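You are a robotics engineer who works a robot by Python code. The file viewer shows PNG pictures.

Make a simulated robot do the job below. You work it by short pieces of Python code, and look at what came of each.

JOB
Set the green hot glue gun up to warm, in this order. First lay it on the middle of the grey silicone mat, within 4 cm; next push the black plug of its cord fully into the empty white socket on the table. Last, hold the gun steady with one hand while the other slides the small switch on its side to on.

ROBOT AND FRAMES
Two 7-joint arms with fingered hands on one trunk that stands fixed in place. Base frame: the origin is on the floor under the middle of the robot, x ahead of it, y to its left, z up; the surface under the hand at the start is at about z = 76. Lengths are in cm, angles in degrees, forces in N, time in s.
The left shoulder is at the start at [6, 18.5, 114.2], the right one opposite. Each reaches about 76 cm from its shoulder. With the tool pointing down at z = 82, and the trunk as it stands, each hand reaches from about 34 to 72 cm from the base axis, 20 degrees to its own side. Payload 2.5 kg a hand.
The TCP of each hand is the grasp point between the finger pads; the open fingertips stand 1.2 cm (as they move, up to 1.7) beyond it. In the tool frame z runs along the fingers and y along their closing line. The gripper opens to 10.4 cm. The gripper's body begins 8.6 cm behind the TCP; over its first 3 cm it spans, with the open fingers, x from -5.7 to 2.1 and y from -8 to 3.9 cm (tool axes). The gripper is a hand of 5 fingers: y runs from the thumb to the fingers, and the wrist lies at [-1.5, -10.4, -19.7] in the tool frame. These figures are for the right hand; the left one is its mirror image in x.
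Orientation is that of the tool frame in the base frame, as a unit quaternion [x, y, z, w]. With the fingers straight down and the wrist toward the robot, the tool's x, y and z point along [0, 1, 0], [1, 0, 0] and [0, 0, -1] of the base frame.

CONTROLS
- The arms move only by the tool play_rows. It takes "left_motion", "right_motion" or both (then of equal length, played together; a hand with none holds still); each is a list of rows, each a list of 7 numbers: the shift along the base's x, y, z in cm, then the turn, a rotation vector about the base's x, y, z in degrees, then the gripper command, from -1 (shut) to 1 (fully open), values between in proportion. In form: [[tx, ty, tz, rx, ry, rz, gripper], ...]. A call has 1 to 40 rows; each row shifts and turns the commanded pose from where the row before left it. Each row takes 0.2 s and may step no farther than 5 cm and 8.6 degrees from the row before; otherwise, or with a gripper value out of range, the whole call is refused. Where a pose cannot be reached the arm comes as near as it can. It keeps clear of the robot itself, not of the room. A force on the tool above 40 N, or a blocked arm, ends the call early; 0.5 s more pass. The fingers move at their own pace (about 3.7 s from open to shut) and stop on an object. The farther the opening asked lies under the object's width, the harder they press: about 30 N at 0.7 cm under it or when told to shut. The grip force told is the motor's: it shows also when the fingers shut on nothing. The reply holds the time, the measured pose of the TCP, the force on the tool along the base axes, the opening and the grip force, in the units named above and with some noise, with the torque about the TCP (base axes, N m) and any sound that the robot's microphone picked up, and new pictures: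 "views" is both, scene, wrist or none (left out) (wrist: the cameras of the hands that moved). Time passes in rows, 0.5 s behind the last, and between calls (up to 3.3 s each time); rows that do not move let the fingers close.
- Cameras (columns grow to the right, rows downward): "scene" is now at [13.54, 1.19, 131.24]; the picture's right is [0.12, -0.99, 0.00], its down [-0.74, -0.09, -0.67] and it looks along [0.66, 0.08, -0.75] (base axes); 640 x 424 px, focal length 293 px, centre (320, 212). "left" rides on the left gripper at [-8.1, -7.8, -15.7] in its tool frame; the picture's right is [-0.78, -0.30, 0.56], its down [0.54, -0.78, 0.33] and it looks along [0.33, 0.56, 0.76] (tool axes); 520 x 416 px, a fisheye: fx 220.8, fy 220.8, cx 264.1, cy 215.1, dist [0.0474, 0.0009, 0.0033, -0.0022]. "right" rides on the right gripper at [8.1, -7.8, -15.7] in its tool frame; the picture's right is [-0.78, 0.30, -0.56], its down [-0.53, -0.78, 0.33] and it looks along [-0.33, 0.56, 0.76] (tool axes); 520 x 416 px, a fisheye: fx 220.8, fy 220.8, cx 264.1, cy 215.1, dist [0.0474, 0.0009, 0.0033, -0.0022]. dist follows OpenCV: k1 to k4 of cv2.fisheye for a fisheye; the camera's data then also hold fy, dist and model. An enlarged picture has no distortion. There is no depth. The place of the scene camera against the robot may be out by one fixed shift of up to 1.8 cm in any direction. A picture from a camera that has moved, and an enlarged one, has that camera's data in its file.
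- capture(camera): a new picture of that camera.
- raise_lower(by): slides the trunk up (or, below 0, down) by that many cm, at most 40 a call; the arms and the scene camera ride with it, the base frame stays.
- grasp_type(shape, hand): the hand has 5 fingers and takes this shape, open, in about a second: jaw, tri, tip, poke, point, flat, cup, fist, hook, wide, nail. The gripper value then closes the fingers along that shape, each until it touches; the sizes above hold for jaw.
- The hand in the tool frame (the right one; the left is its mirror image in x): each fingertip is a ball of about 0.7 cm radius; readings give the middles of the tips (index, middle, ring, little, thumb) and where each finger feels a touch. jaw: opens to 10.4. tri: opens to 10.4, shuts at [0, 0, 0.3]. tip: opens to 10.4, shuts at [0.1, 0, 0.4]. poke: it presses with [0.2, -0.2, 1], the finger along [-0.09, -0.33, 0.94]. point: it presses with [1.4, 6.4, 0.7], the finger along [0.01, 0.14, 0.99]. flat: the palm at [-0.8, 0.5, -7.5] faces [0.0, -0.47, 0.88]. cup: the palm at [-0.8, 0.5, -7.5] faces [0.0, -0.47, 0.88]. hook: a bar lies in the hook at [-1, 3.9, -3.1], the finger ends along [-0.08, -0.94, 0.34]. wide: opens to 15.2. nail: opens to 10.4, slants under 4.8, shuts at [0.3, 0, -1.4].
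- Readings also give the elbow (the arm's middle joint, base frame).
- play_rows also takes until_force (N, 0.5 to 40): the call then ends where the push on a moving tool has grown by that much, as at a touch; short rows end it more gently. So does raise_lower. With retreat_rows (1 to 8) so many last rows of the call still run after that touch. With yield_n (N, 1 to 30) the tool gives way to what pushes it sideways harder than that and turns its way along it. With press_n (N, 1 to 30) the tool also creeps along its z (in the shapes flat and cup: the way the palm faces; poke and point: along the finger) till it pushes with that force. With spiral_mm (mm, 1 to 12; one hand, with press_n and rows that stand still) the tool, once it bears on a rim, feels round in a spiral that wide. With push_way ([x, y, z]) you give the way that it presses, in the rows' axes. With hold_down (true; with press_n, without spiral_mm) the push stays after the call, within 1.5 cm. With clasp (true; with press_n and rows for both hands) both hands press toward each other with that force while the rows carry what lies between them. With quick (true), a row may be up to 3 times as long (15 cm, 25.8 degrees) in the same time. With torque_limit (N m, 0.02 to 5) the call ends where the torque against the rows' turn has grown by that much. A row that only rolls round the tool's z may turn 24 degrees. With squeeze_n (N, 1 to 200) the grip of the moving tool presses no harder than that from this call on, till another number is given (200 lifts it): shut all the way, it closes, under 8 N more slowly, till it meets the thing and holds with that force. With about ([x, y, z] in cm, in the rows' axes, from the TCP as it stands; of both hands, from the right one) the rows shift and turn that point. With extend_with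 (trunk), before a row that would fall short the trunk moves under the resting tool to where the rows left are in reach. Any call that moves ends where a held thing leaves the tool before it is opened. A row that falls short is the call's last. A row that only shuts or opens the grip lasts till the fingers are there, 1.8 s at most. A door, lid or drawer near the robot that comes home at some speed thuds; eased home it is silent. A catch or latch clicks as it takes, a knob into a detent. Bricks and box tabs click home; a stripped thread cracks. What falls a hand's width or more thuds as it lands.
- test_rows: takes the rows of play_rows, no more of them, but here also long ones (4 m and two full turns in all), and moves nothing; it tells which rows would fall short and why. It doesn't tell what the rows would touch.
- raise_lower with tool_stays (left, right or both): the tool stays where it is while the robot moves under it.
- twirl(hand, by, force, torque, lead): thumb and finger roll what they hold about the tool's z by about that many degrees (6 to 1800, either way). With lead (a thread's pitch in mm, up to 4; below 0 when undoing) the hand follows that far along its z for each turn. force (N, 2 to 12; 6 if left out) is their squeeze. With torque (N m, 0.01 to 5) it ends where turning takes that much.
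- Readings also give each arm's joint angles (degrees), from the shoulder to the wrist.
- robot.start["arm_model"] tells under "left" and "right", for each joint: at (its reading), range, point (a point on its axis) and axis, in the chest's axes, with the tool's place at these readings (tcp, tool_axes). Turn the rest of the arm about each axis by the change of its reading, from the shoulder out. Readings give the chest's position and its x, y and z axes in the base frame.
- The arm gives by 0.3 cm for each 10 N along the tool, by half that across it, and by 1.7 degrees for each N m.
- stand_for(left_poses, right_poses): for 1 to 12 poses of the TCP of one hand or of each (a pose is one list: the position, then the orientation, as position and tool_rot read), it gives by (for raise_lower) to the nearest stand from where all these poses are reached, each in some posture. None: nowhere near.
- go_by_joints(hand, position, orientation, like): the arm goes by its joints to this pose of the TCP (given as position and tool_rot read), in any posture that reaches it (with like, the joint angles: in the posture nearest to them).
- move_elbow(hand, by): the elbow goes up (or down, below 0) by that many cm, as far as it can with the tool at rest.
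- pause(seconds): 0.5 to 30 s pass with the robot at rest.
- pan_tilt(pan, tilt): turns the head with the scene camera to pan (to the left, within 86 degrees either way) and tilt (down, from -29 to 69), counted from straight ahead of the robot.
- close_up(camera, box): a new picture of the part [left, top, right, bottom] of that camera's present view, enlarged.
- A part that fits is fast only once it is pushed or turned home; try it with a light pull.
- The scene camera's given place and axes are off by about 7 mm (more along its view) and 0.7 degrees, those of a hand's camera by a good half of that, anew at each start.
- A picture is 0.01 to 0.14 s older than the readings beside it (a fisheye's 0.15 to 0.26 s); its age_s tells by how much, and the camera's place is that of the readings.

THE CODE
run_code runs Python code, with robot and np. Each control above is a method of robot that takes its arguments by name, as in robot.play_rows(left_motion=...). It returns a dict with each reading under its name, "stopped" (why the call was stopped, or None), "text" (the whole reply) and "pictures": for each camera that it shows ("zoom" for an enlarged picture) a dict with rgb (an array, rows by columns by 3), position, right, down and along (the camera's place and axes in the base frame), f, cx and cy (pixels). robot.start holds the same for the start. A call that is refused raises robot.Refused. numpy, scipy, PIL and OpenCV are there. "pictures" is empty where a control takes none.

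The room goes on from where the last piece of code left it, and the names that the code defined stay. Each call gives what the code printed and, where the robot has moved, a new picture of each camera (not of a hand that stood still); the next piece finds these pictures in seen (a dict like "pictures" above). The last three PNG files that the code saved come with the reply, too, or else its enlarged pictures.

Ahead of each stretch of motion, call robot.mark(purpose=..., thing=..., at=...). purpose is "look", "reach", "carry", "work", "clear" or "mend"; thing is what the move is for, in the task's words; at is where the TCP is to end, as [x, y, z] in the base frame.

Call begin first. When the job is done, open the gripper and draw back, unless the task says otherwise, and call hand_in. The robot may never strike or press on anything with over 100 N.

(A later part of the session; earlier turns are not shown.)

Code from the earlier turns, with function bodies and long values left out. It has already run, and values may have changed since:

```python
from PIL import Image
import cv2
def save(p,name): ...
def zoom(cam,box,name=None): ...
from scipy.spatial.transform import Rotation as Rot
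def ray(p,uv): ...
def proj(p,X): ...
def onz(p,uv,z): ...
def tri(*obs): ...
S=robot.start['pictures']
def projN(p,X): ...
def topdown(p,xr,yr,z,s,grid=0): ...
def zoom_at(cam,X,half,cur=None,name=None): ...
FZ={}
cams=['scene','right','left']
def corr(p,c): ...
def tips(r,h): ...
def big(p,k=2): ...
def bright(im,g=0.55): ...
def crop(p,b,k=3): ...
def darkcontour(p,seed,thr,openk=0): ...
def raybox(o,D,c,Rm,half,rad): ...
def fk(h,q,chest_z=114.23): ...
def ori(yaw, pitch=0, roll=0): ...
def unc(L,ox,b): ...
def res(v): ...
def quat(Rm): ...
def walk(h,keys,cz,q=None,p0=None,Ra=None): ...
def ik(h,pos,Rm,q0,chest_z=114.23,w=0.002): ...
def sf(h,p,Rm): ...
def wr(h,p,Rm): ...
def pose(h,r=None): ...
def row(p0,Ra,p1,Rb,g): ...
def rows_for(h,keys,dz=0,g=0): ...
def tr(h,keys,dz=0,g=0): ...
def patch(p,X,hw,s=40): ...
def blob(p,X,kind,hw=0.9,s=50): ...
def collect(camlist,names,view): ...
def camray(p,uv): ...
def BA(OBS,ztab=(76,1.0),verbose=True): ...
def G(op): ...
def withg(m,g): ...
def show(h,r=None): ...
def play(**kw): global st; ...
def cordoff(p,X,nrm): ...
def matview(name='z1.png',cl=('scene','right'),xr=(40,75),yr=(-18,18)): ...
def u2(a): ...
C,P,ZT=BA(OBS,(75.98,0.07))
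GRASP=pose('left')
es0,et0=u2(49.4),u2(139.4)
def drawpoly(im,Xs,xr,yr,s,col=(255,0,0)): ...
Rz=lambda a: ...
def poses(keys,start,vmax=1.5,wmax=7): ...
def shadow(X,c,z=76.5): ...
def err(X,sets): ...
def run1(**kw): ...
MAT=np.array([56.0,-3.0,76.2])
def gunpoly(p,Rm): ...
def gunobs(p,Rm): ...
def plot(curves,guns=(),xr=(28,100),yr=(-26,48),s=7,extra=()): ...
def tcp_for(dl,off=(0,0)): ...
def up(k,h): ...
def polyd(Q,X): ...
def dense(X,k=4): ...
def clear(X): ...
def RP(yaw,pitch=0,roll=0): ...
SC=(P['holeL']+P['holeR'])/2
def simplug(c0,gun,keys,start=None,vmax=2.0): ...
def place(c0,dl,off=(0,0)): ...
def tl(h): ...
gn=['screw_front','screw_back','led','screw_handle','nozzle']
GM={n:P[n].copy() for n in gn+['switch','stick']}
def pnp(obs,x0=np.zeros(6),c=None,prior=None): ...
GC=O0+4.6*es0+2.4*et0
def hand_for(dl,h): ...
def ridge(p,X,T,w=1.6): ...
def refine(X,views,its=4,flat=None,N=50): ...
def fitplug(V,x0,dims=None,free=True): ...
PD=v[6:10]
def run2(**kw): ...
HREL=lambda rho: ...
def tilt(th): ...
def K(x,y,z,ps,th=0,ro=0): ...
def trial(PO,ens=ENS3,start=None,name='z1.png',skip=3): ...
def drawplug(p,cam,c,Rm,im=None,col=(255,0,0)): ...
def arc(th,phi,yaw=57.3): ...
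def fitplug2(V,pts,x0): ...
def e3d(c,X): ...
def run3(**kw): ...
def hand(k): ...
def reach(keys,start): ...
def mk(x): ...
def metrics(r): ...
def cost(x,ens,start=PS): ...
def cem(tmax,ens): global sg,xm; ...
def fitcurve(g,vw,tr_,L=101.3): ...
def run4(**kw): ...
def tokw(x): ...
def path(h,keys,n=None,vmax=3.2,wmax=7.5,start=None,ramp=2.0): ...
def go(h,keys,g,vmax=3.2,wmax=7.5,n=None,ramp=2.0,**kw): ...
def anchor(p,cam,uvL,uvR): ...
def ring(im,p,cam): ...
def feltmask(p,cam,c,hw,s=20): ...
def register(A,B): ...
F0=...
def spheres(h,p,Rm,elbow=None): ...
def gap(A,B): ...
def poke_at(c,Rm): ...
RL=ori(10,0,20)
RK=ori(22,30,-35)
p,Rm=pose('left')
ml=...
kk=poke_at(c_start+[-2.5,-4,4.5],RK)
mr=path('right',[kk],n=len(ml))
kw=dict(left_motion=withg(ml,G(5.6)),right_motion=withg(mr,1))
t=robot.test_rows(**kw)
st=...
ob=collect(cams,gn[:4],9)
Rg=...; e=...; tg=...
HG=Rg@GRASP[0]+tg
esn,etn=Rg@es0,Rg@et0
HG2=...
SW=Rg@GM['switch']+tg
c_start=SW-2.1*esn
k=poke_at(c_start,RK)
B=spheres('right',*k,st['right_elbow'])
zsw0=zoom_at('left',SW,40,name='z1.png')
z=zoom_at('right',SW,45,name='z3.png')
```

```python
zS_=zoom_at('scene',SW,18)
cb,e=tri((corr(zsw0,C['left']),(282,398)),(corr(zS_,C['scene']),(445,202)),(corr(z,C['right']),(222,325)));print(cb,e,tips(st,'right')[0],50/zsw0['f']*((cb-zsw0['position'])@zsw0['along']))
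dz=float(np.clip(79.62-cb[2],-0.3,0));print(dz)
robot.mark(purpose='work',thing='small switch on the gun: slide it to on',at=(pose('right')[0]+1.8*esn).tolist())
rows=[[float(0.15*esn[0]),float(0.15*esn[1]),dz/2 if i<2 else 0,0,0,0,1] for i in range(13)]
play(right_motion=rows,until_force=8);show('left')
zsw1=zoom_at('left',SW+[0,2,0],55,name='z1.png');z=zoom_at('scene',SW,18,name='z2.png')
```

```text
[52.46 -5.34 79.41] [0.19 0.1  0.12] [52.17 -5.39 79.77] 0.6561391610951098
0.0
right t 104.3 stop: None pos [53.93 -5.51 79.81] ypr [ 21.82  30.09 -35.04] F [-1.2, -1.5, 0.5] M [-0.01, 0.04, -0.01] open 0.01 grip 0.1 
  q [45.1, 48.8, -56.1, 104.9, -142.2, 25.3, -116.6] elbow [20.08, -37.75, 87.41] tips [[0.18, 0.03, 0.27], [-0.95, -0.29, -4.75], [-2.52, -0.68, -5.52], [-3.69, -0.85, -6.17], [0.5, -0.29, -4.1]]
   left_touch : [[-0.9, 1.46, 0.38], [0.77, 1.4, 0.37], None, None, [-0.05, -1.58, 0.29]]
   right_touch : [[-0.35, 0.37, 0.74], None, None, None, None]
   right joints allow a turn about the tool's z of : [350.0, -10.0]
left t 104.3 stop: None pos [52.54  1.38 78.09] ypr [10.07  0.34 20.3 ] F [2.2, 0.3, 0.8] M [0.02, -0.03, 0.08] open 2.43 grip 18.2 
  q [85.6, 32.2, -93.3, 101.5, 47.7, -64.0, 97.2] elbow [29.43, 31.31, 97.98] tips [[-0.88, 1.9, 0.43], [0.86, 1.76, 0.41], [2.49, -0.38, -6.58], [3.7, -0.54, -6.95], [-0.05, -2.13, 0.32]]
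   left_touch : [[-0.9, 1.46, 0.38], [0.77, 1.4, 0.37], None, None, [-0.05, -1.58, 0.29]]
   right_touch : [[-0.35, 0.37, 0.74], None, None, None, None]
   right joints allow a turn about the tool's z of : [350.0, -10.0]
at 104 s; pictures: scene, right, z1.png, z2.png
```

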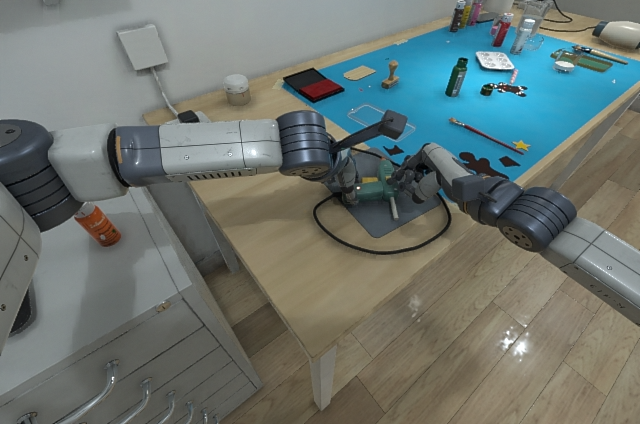

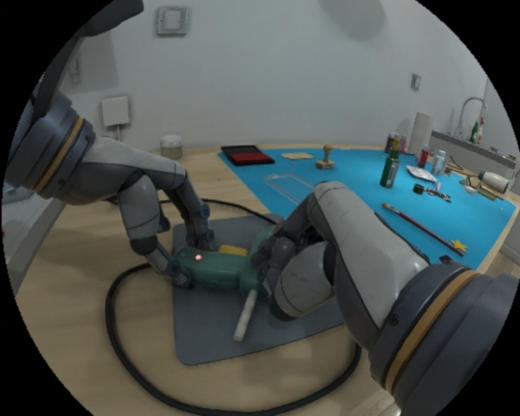

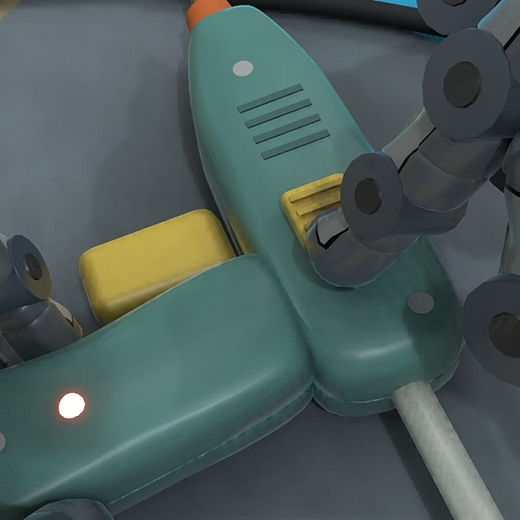

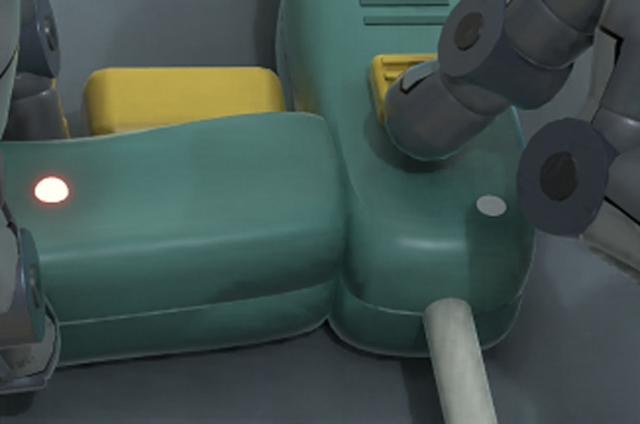

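```python
p,Rm=pose('right')
robot.mark(purpose='clear',thing='small switch on the gun',at=[53,-11,84.5])
go('right',[(p+[-0.7,-0.2,1.2],RK),((53,-11,84.5),ori(15,27,-28))],1,vmax=1.6)
robot.mark(purpose='clear',thing='green hot glue gun',at=[46,22,95])
play(left_motion=[[0,0,0,0,0,0,G(5.2)]])
p,Rm=pose('left')
go('left',[(p+[0,1,4.5],RL),((46,22,95),ori(0,10,10))],G(7))
z=zoom('scene',[315,135,450,235],'z1.png')
```

```text
right t 106.3 stop: None pos [ 53.07 -11.17  84.58] ypr [ 14.91  27.03 -27.95] F [-0.5, -0.2, -0.6] M [-0.03, 0.01, 0.01] open 0.01 grip 0.1 
  q [53.0, 59.4, -56.0, 114.4, -138.3, 37.0, -114.3] elbow [18.6, -40.89, 91.89] tips [[0.25, 0.03, 0.27], [-0.95, -0.29, -4.75], [-2.52, -0.68, -5.52], [-3.69, -0.85, -6.17], [0.5, -0.29, -4.1]]
   left_touch : [[-0.87, 1.35, 0.36], [0.83, 1.43, 0.41], None, None, [-0.04, -1.6, 0.33]]
   right joints allow a turn about the tool's z of : [330.0, -10.0]
left t 107.8 stop: None pos [52.54  1.38 78.08] ypr [10.11  0.14 19.73] F [-0.4, 0.3, 0.4] M [0.01, -0.04, -0.03] open 5.17 grip 0.0 
  q [85.8, 31.9, -93.4, 101.3, 48.0, -64.3, 96.8] elbow [30.06, 31.3, 98.5] tips [[-0.83, 3.27, 0.44], [0.95, 3.37, 0.43], [2.53, -0.81, -5.56], [3.54, -0.86, -6.27], [0.07, -3.39, 0.29]]
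   left_mean force : [0.03, 0.1, -0.23]
   right_mean force : [0.05, 0.02, 0.0]
   left joints allow a turn about the tool's z of : [40.0, -110.0]
left t 110.4 stop: None pos [45.93 22.05 94.9 ] ypr [-0.17 10.04 10.33] F [0.7, -0.7, 0.2] M [0.01, 0.0, -0.03] open 6.83 grip 0.0 
  q [106.0, 74.2, -80.8, 120.3, 76.9, -71.0, 53.7] elbow [14.87, 43.94, 103.1] tips [[-0.91, 4.18, 0.42], [0.89, 4.22, 0.4], [2.43, -0.73, -5.61], [3.57, -0.73, -6.2], [-0.04, -4.28, 0.22]]
   left joints allow a turn about the tool's z of : [180.0, -150.0]
at 110 s; pictures: scene, right, left, z1.png
```

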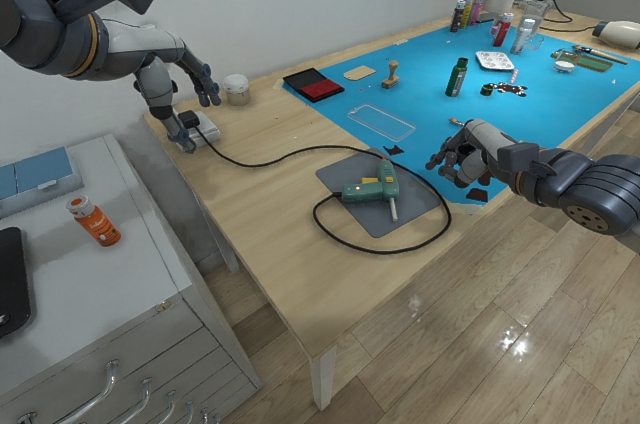

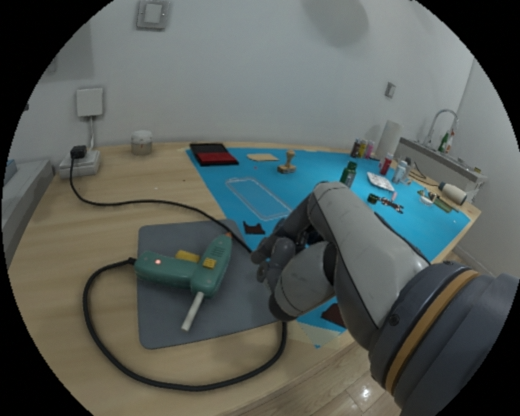

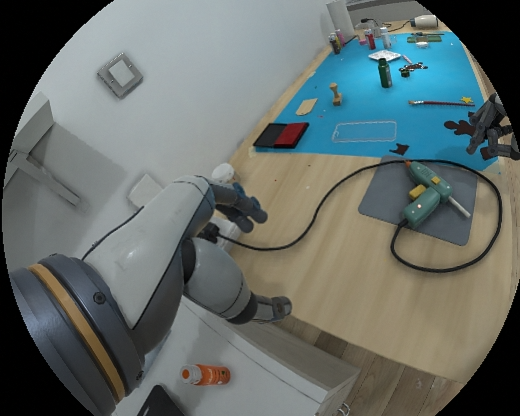

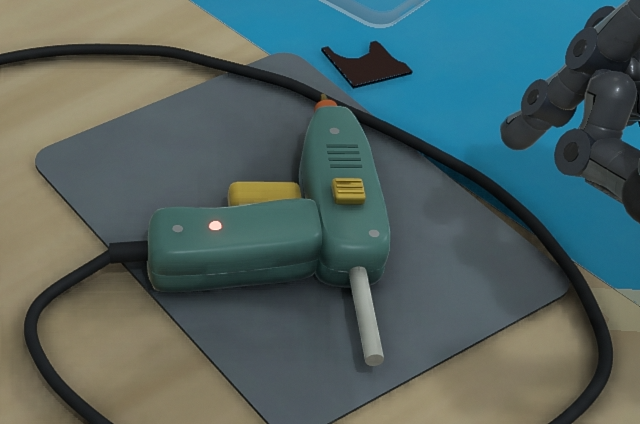

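```python
Ra_,Rb_=ori(-8,20,-14),ori(3,20,-14)
ka,kb=poke_at((64.3,-24.3,77.0),Ra_),poke_at((66.5,-19.7,77.0),Rb_)
print(robot.test_rows(right_motion=rows_for('right',[up(ka,1.3),ka,kb],g=1))['text'].split('\n')[0])
robot.mark(purpose='mend',thing='felt figure that the cord pushed out of place',at=kb[0].tolist())
go('right',[(ka[0]+[-1,1,3.5],Ra_),up(ka,1.2)],1,vmax=2.6)
play(right_motion=[[0,0,-0.3,0,0,0,1]]*2+[[0,0,-0.15,0,0,0,1]]*7,until_force=2)
z=zoom_at('left',ka[0],22,name='z1.png')
```

```text
every row is in reach
right t 112.9 stop: None pos [ 64.16 -24.45  78.28] ypr [ -8.14  20.08 -14.01] F [-0.5, 0.3, -0.2] M [-0.01, 0.02, 0.03] open 0.01 grip 0.1 
  q [60.1, 48.4, -60.0, 81.9, -143.8, 43.7, -122.7] elbow [23.22, -37.56, 91.19] tips [[0.25, 0.03, 0.27], [-0.95, -0.29, -4.75], [-2.52, -0.68, -5.52], [-3.69, -0.85, -6.17], [0.5, -0.29, -4.1]]
   right joints allow a turn about the tool's z of : [100.0, -20.0]
right t 115.1 stop: stopped in row 8 (right hand): the force on the tool changed by as much as was asked; the commanded pose now lies on the row's line, as far along as the tool got pos [ 64.17 -24.48  77.01] ypr [ -8.11  19.98 -14.24] F [-0.6, 0.1, 1.3] M [0.01, -0.01, 0.04] open 0.01 grip 0.0 
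  q [58.7, 48.0, -60.2, 81.0, -145.3, 42.1, -121.7] elbow [22.91, -37.32, 90.99] tips [[0.25, 0.03, 0.27], [-0.95, -0.29, -4.75], [-2.52, -0.68, -5.52], [-3.69, -0.85, -6.17], [0.5, -0.29, -4.1]]
   right_touch : [[-0.2, 0.2, 0.99], None, None, None, None]
   right joints allow a turn about the tool's z of : [100.0, -20.0]
   stopped in row 8 (right hand) : the force on the tool changed by as much as was asked; the commanded pose now lies on the row's line, as far along as the tool got
at 115 s; pictures: scene, right, z1.png
```

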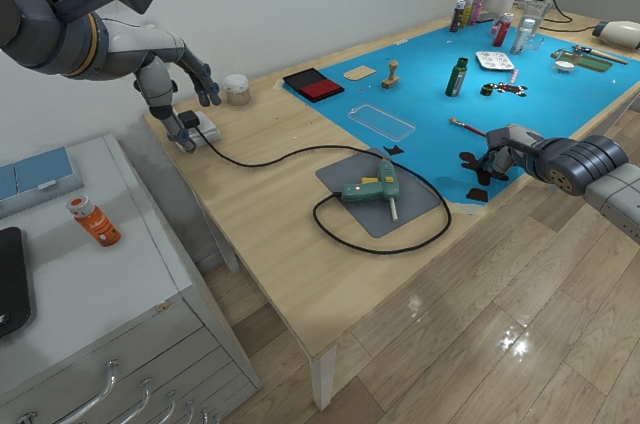

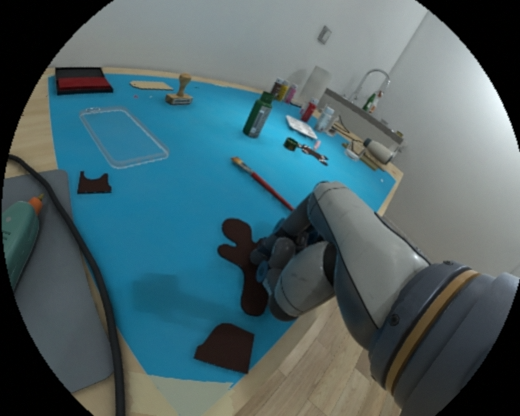

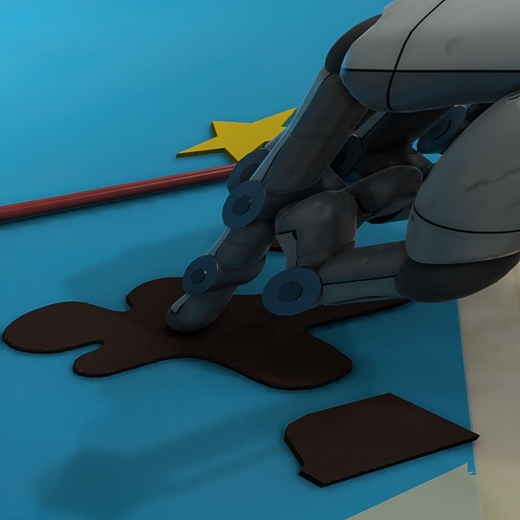

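```python
tgt=kb[0].copy();tgt[2]=pose('right')[0][2]
go('right',[(tgt,Rb_)],1,n=13,press_n=2,push_way=[0,0,-1])
z=zoom_at('left',kb[0],22,name='z1.png');z=zoom('scene',[410,125,530,205],'z2.png')
```

```text
right t 118.2 stop: None pos [ 66.29 -19.98  77.1 ] ypr [  3.16  19.83 -13.72] F [0.0, -0.4, 0.4] M [0.0, -0.04, 0.01] open 0.01 grip 0.0 
  q [64.4, 41.4, -64.8, 70.3, -129.2, 34.7, -141.2] elbow [25.7, -35.2, 91.9] tips [[0.24, 0.02, 0.3], [-0.95, -0.29, -4.75], [-2.52, -0.68, -5.52], [-3.69, -0.85, -6.17], [0.5, -0.29, -4.1]]
   right_touch : [[-0.16, -0.08, 0.91], None, None, None, None]
   right joints allow a turn about the tool's z of : [90.0, -10.0]
at 118 s; pictures: scene, right, z1.png, z2.png
```

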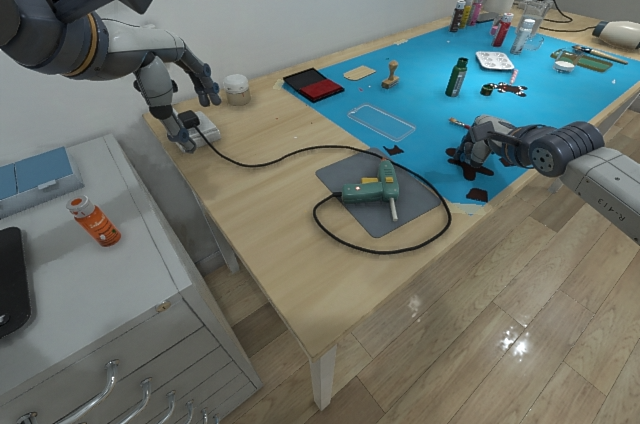

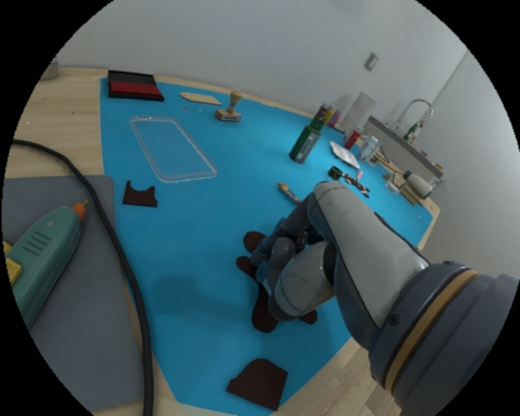

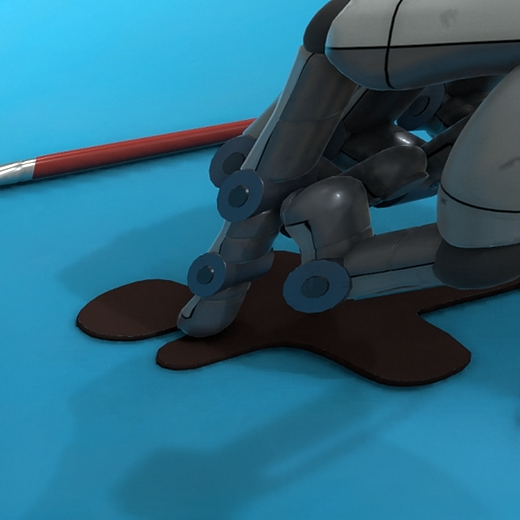

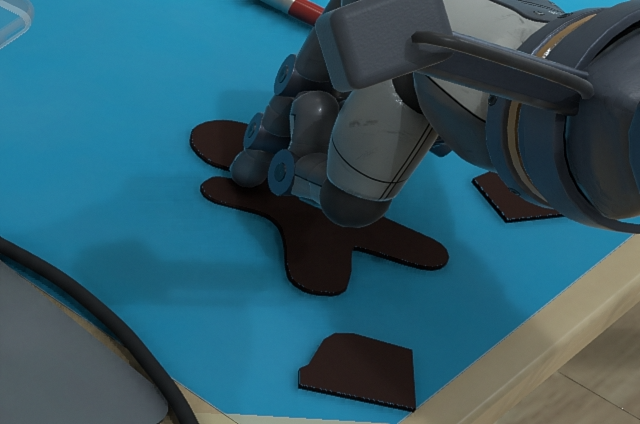

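```python
def overlay(z):
    xr,yr=(48,76),(-36,-2);im=topdown(corr(z,C['scene']),xr,yr,76.15,25,2)
    for n in F0:
        m=np.zeros(im.shape[:2],np.uint8);m[((xr[1]-F0[n][:,0])*25).astype(int),((yr[1]-F0[n][:,1])*25).astype(int)]=1;m=cv2.morphologyEx(m,cv2.MORPH_CLOSE,np.ones((3,3),np.uint8));cv2.drawContours(im,cv2.findContours(m,cv2.RETR_EXTERNAL,cv2.CHAIN_APPROX_NONE)[0],-1,(255,60,60),1)
    return im
Image.fromarray(overlay(zoom('scene',[375,110,540,219]))).save('z1.png')
z2_=zoom_at('scene',[56,-22,76.2],16);print(register(F0['scrap2'],feltmask(z2_,'scene',(56,-22.2),3)))
z3_=zoom_at('right',[56,-22,76.2],40);print(register(feltmask(FZ['scrap2','right'],'right',(56.6,-20.2),2.9),feltmask(z3_,'right',(56.2,-22),2.7)))
```

```text
(array([ 56.75, -20.2 ]), array([ 56.2, -22. ]), np.float64(1.8873170380710262), np.float64(25.0))
(array([ 56.83, -20.17]), array([ 56.39, -22.06]), np.float64(1.9441959076038733), np.float64(25.0))
at 118 s; pictures: z1.png
```

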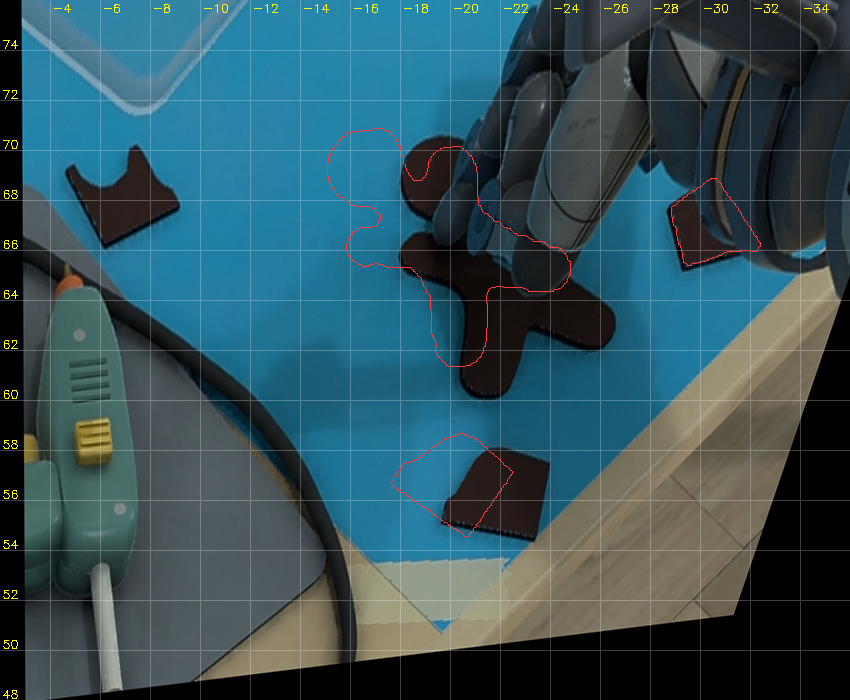

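```python
p,Rm=pose('right')
robot.mark(purpose='clear',thing='felt figure',at=[50,-26,94])
go('right',[(p+[-0.3,0,3.5],Rb_),((50,-26,94),ori(0,18,-14))],1)
st=robot.grasp_type(shape='jaw',hand='right')
zF=zoom('scene',[375,110,540,219])
F0['scrap1']=feltmask(FZ['scrap','right'],'right',(67.2,-7.8),2.0)
for n,c,hw in(('ginger',(65,-22),6.3),('scrap2',(56,-22.3),2.8),('scrap3',(66.8,-30.4),3),('scrap1',(67.8,-7),2.6)): print(n,register(F0[n],feltmask(zF,'scene',c,hw)))
zA=zoom('scene',[150,60,500,292]);xr,yr=(36,100),(-36,48)
Image.fromarray(np.hstack([topdown(corr(S['scene'],C['scene']),xr,yr,76.2,10,4),topdown(corr(zA,C['scene']),xr,yr,76.2,10,4)])).save('z1.png')
for n in gn[:4]: P[n]=Rg@GM[n]+tg
ob=collect(['scene','right'],['screw_front','screw_back','screw_handle'],10)
Rg2,tg2,e=pnp([(n,corr(z,C[c]),uv) for n,c,z,uv,_ in ob],np.r_[-2,-21,0.25,0,0,-0.8],prior=lambda v:[1*(v[2]-0.24),30*v[3],30*v[4]]);print('gun centre',Rg2@GC+tg2,e,'mat',MAT)
a=zoom_at('right',SC+[0,0,1.5],14);b=zoom_at('right',[57,-3,77],45)
Image.fromarray(np.hstack([a['rgb'],b['rgb']]).astype(np.uint8)).save('z2.png')
```

```text
right t 120.6 stop: None pos [ 50.   -26.    93.78] ypr [ -0.23  18.17 -14.02] F [-0.2, 0.2, 0.0] M [0.0, 0.0, 0.01] open 0.01 grip 0.1 
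  q [74.3, 77.4, -53.8, 115.4, -111.4, 60.4, -131.8] elbow [13.71, -44.57, 99.31] tips [[0.27, -0.04, 0.35], [-0.95, -0.29, -4.75], [-2.52, -0.68, -5.52], [-3.69, -0.85, -6.17], [0.5, -0.29, -4.1]]
   right joints allow a turn about the tool's z of : [320.0, -20.0]
ginger (array([ 66.54, -19.56]), array([ 65.47, -21.71]), np.float64(2.400849213739268), np.float64(-14.0))
scrap2 (array([ 56.75, -20.2 ]), array([ 56.19, -22.01]), np.float64(1.896885725444085), np.float64(23.0))
scrap3 (array([ 67.  , -30.43]), array([ 66.94, -30.45]), np.float64(0.06682978389420278), np.float64(2.0))
scrap1 (array([67.44, -8.05]), array([68.  , -6.97]), np.float64(1.21370454402188), np.float64(26.0))
gun centre [56.01 -2.96 77.46] 0.07974476247125684 mat [56.  -3.  76.2]
at 125 s; pictures: scene, right, z1.png, blobs.png, z2.png
```

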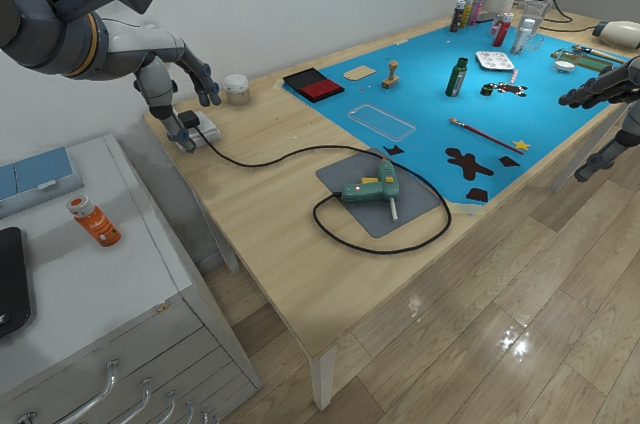

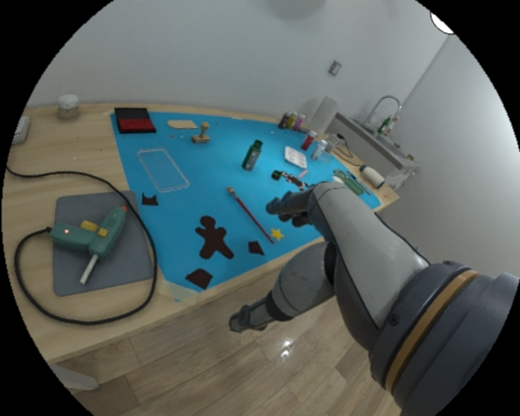

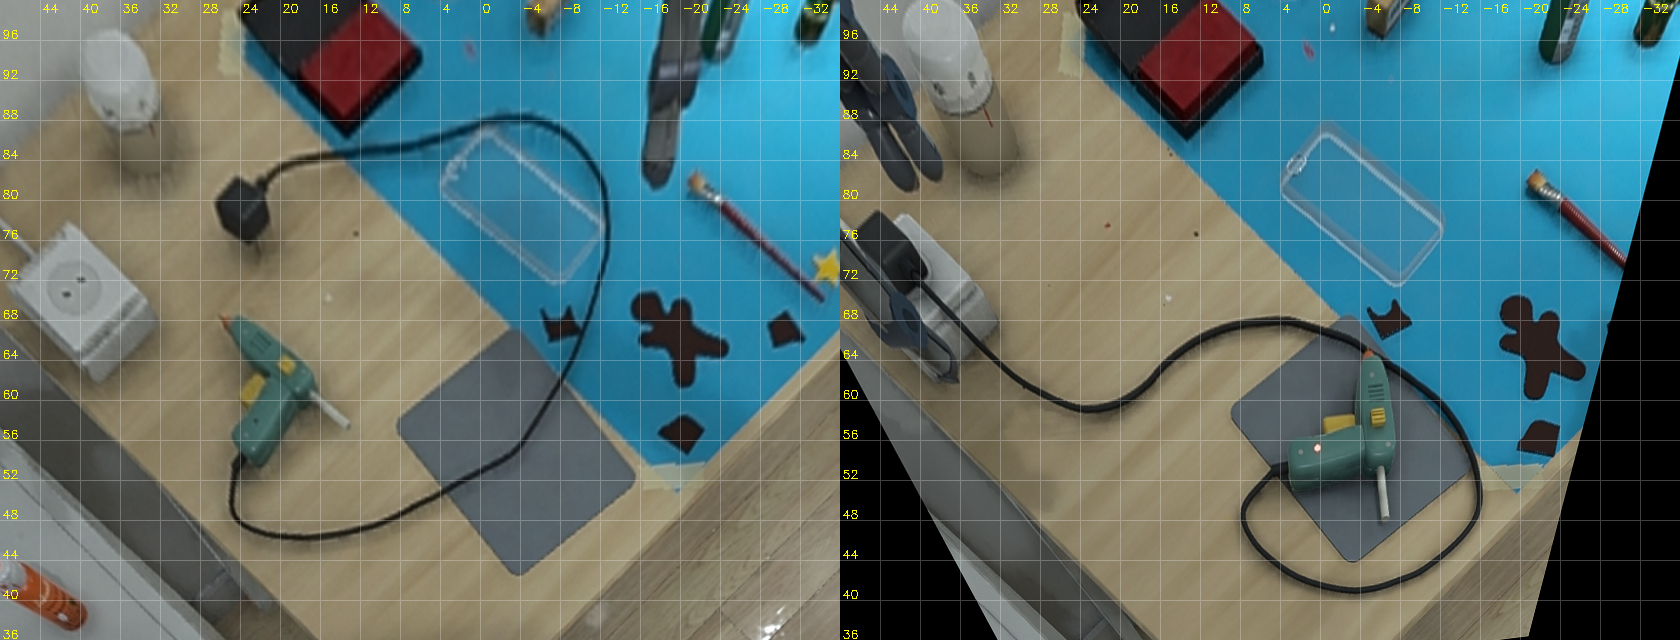

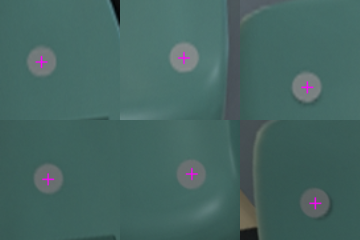

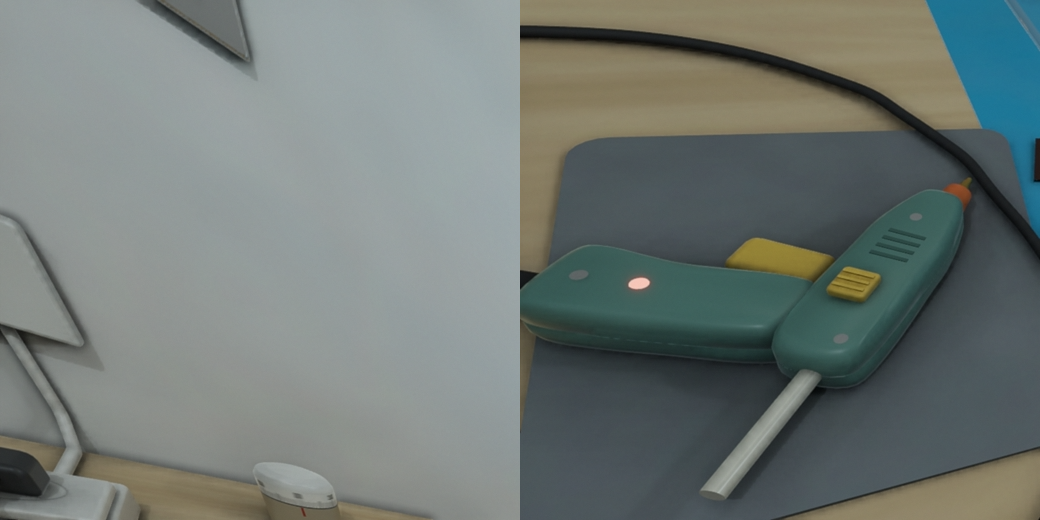

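```python
X1=np.array([67.7,-7.5,76.2]);zn=zoom_at('scene',X1,16)
a=patch(corr(FZ['scrap','scene'],C['scene']),X1,3.5,60);b=patch(corr(zn,C['scene']),X1,3.5,60)
zp=zoom_at('scene',SC+[0,0,1],18)
Image.fromarray(np.hstack([a[:420,:420],b[:420,:420],drawplug(zp,'scene',SC+[0,0,PD[2]],RP(-135))[:420]])).save('z1.png')
```

```text
at 128 s; pictures: z1.png
```

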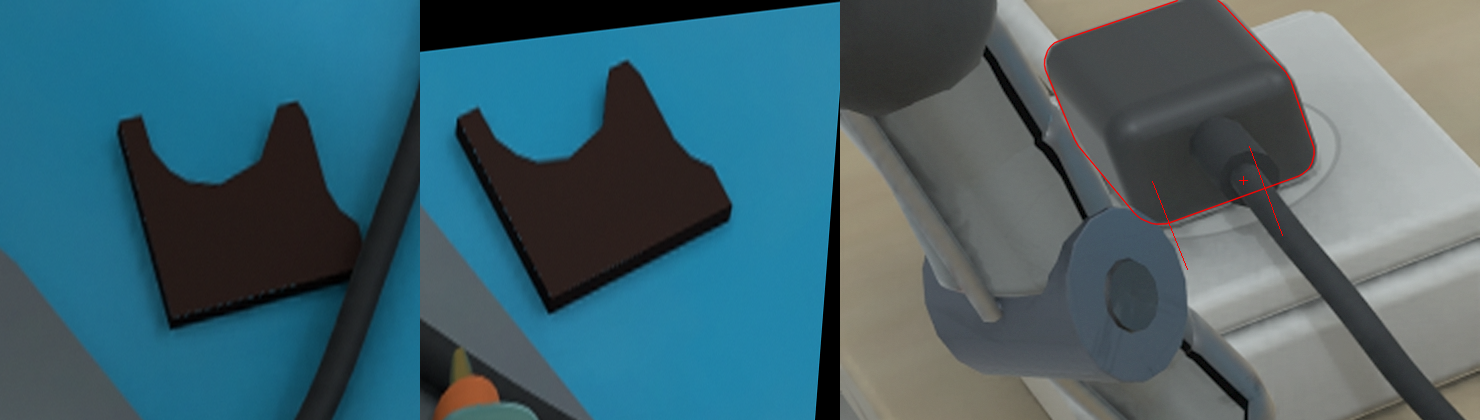

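Request:
hand_in()

```text
Handed in.
```

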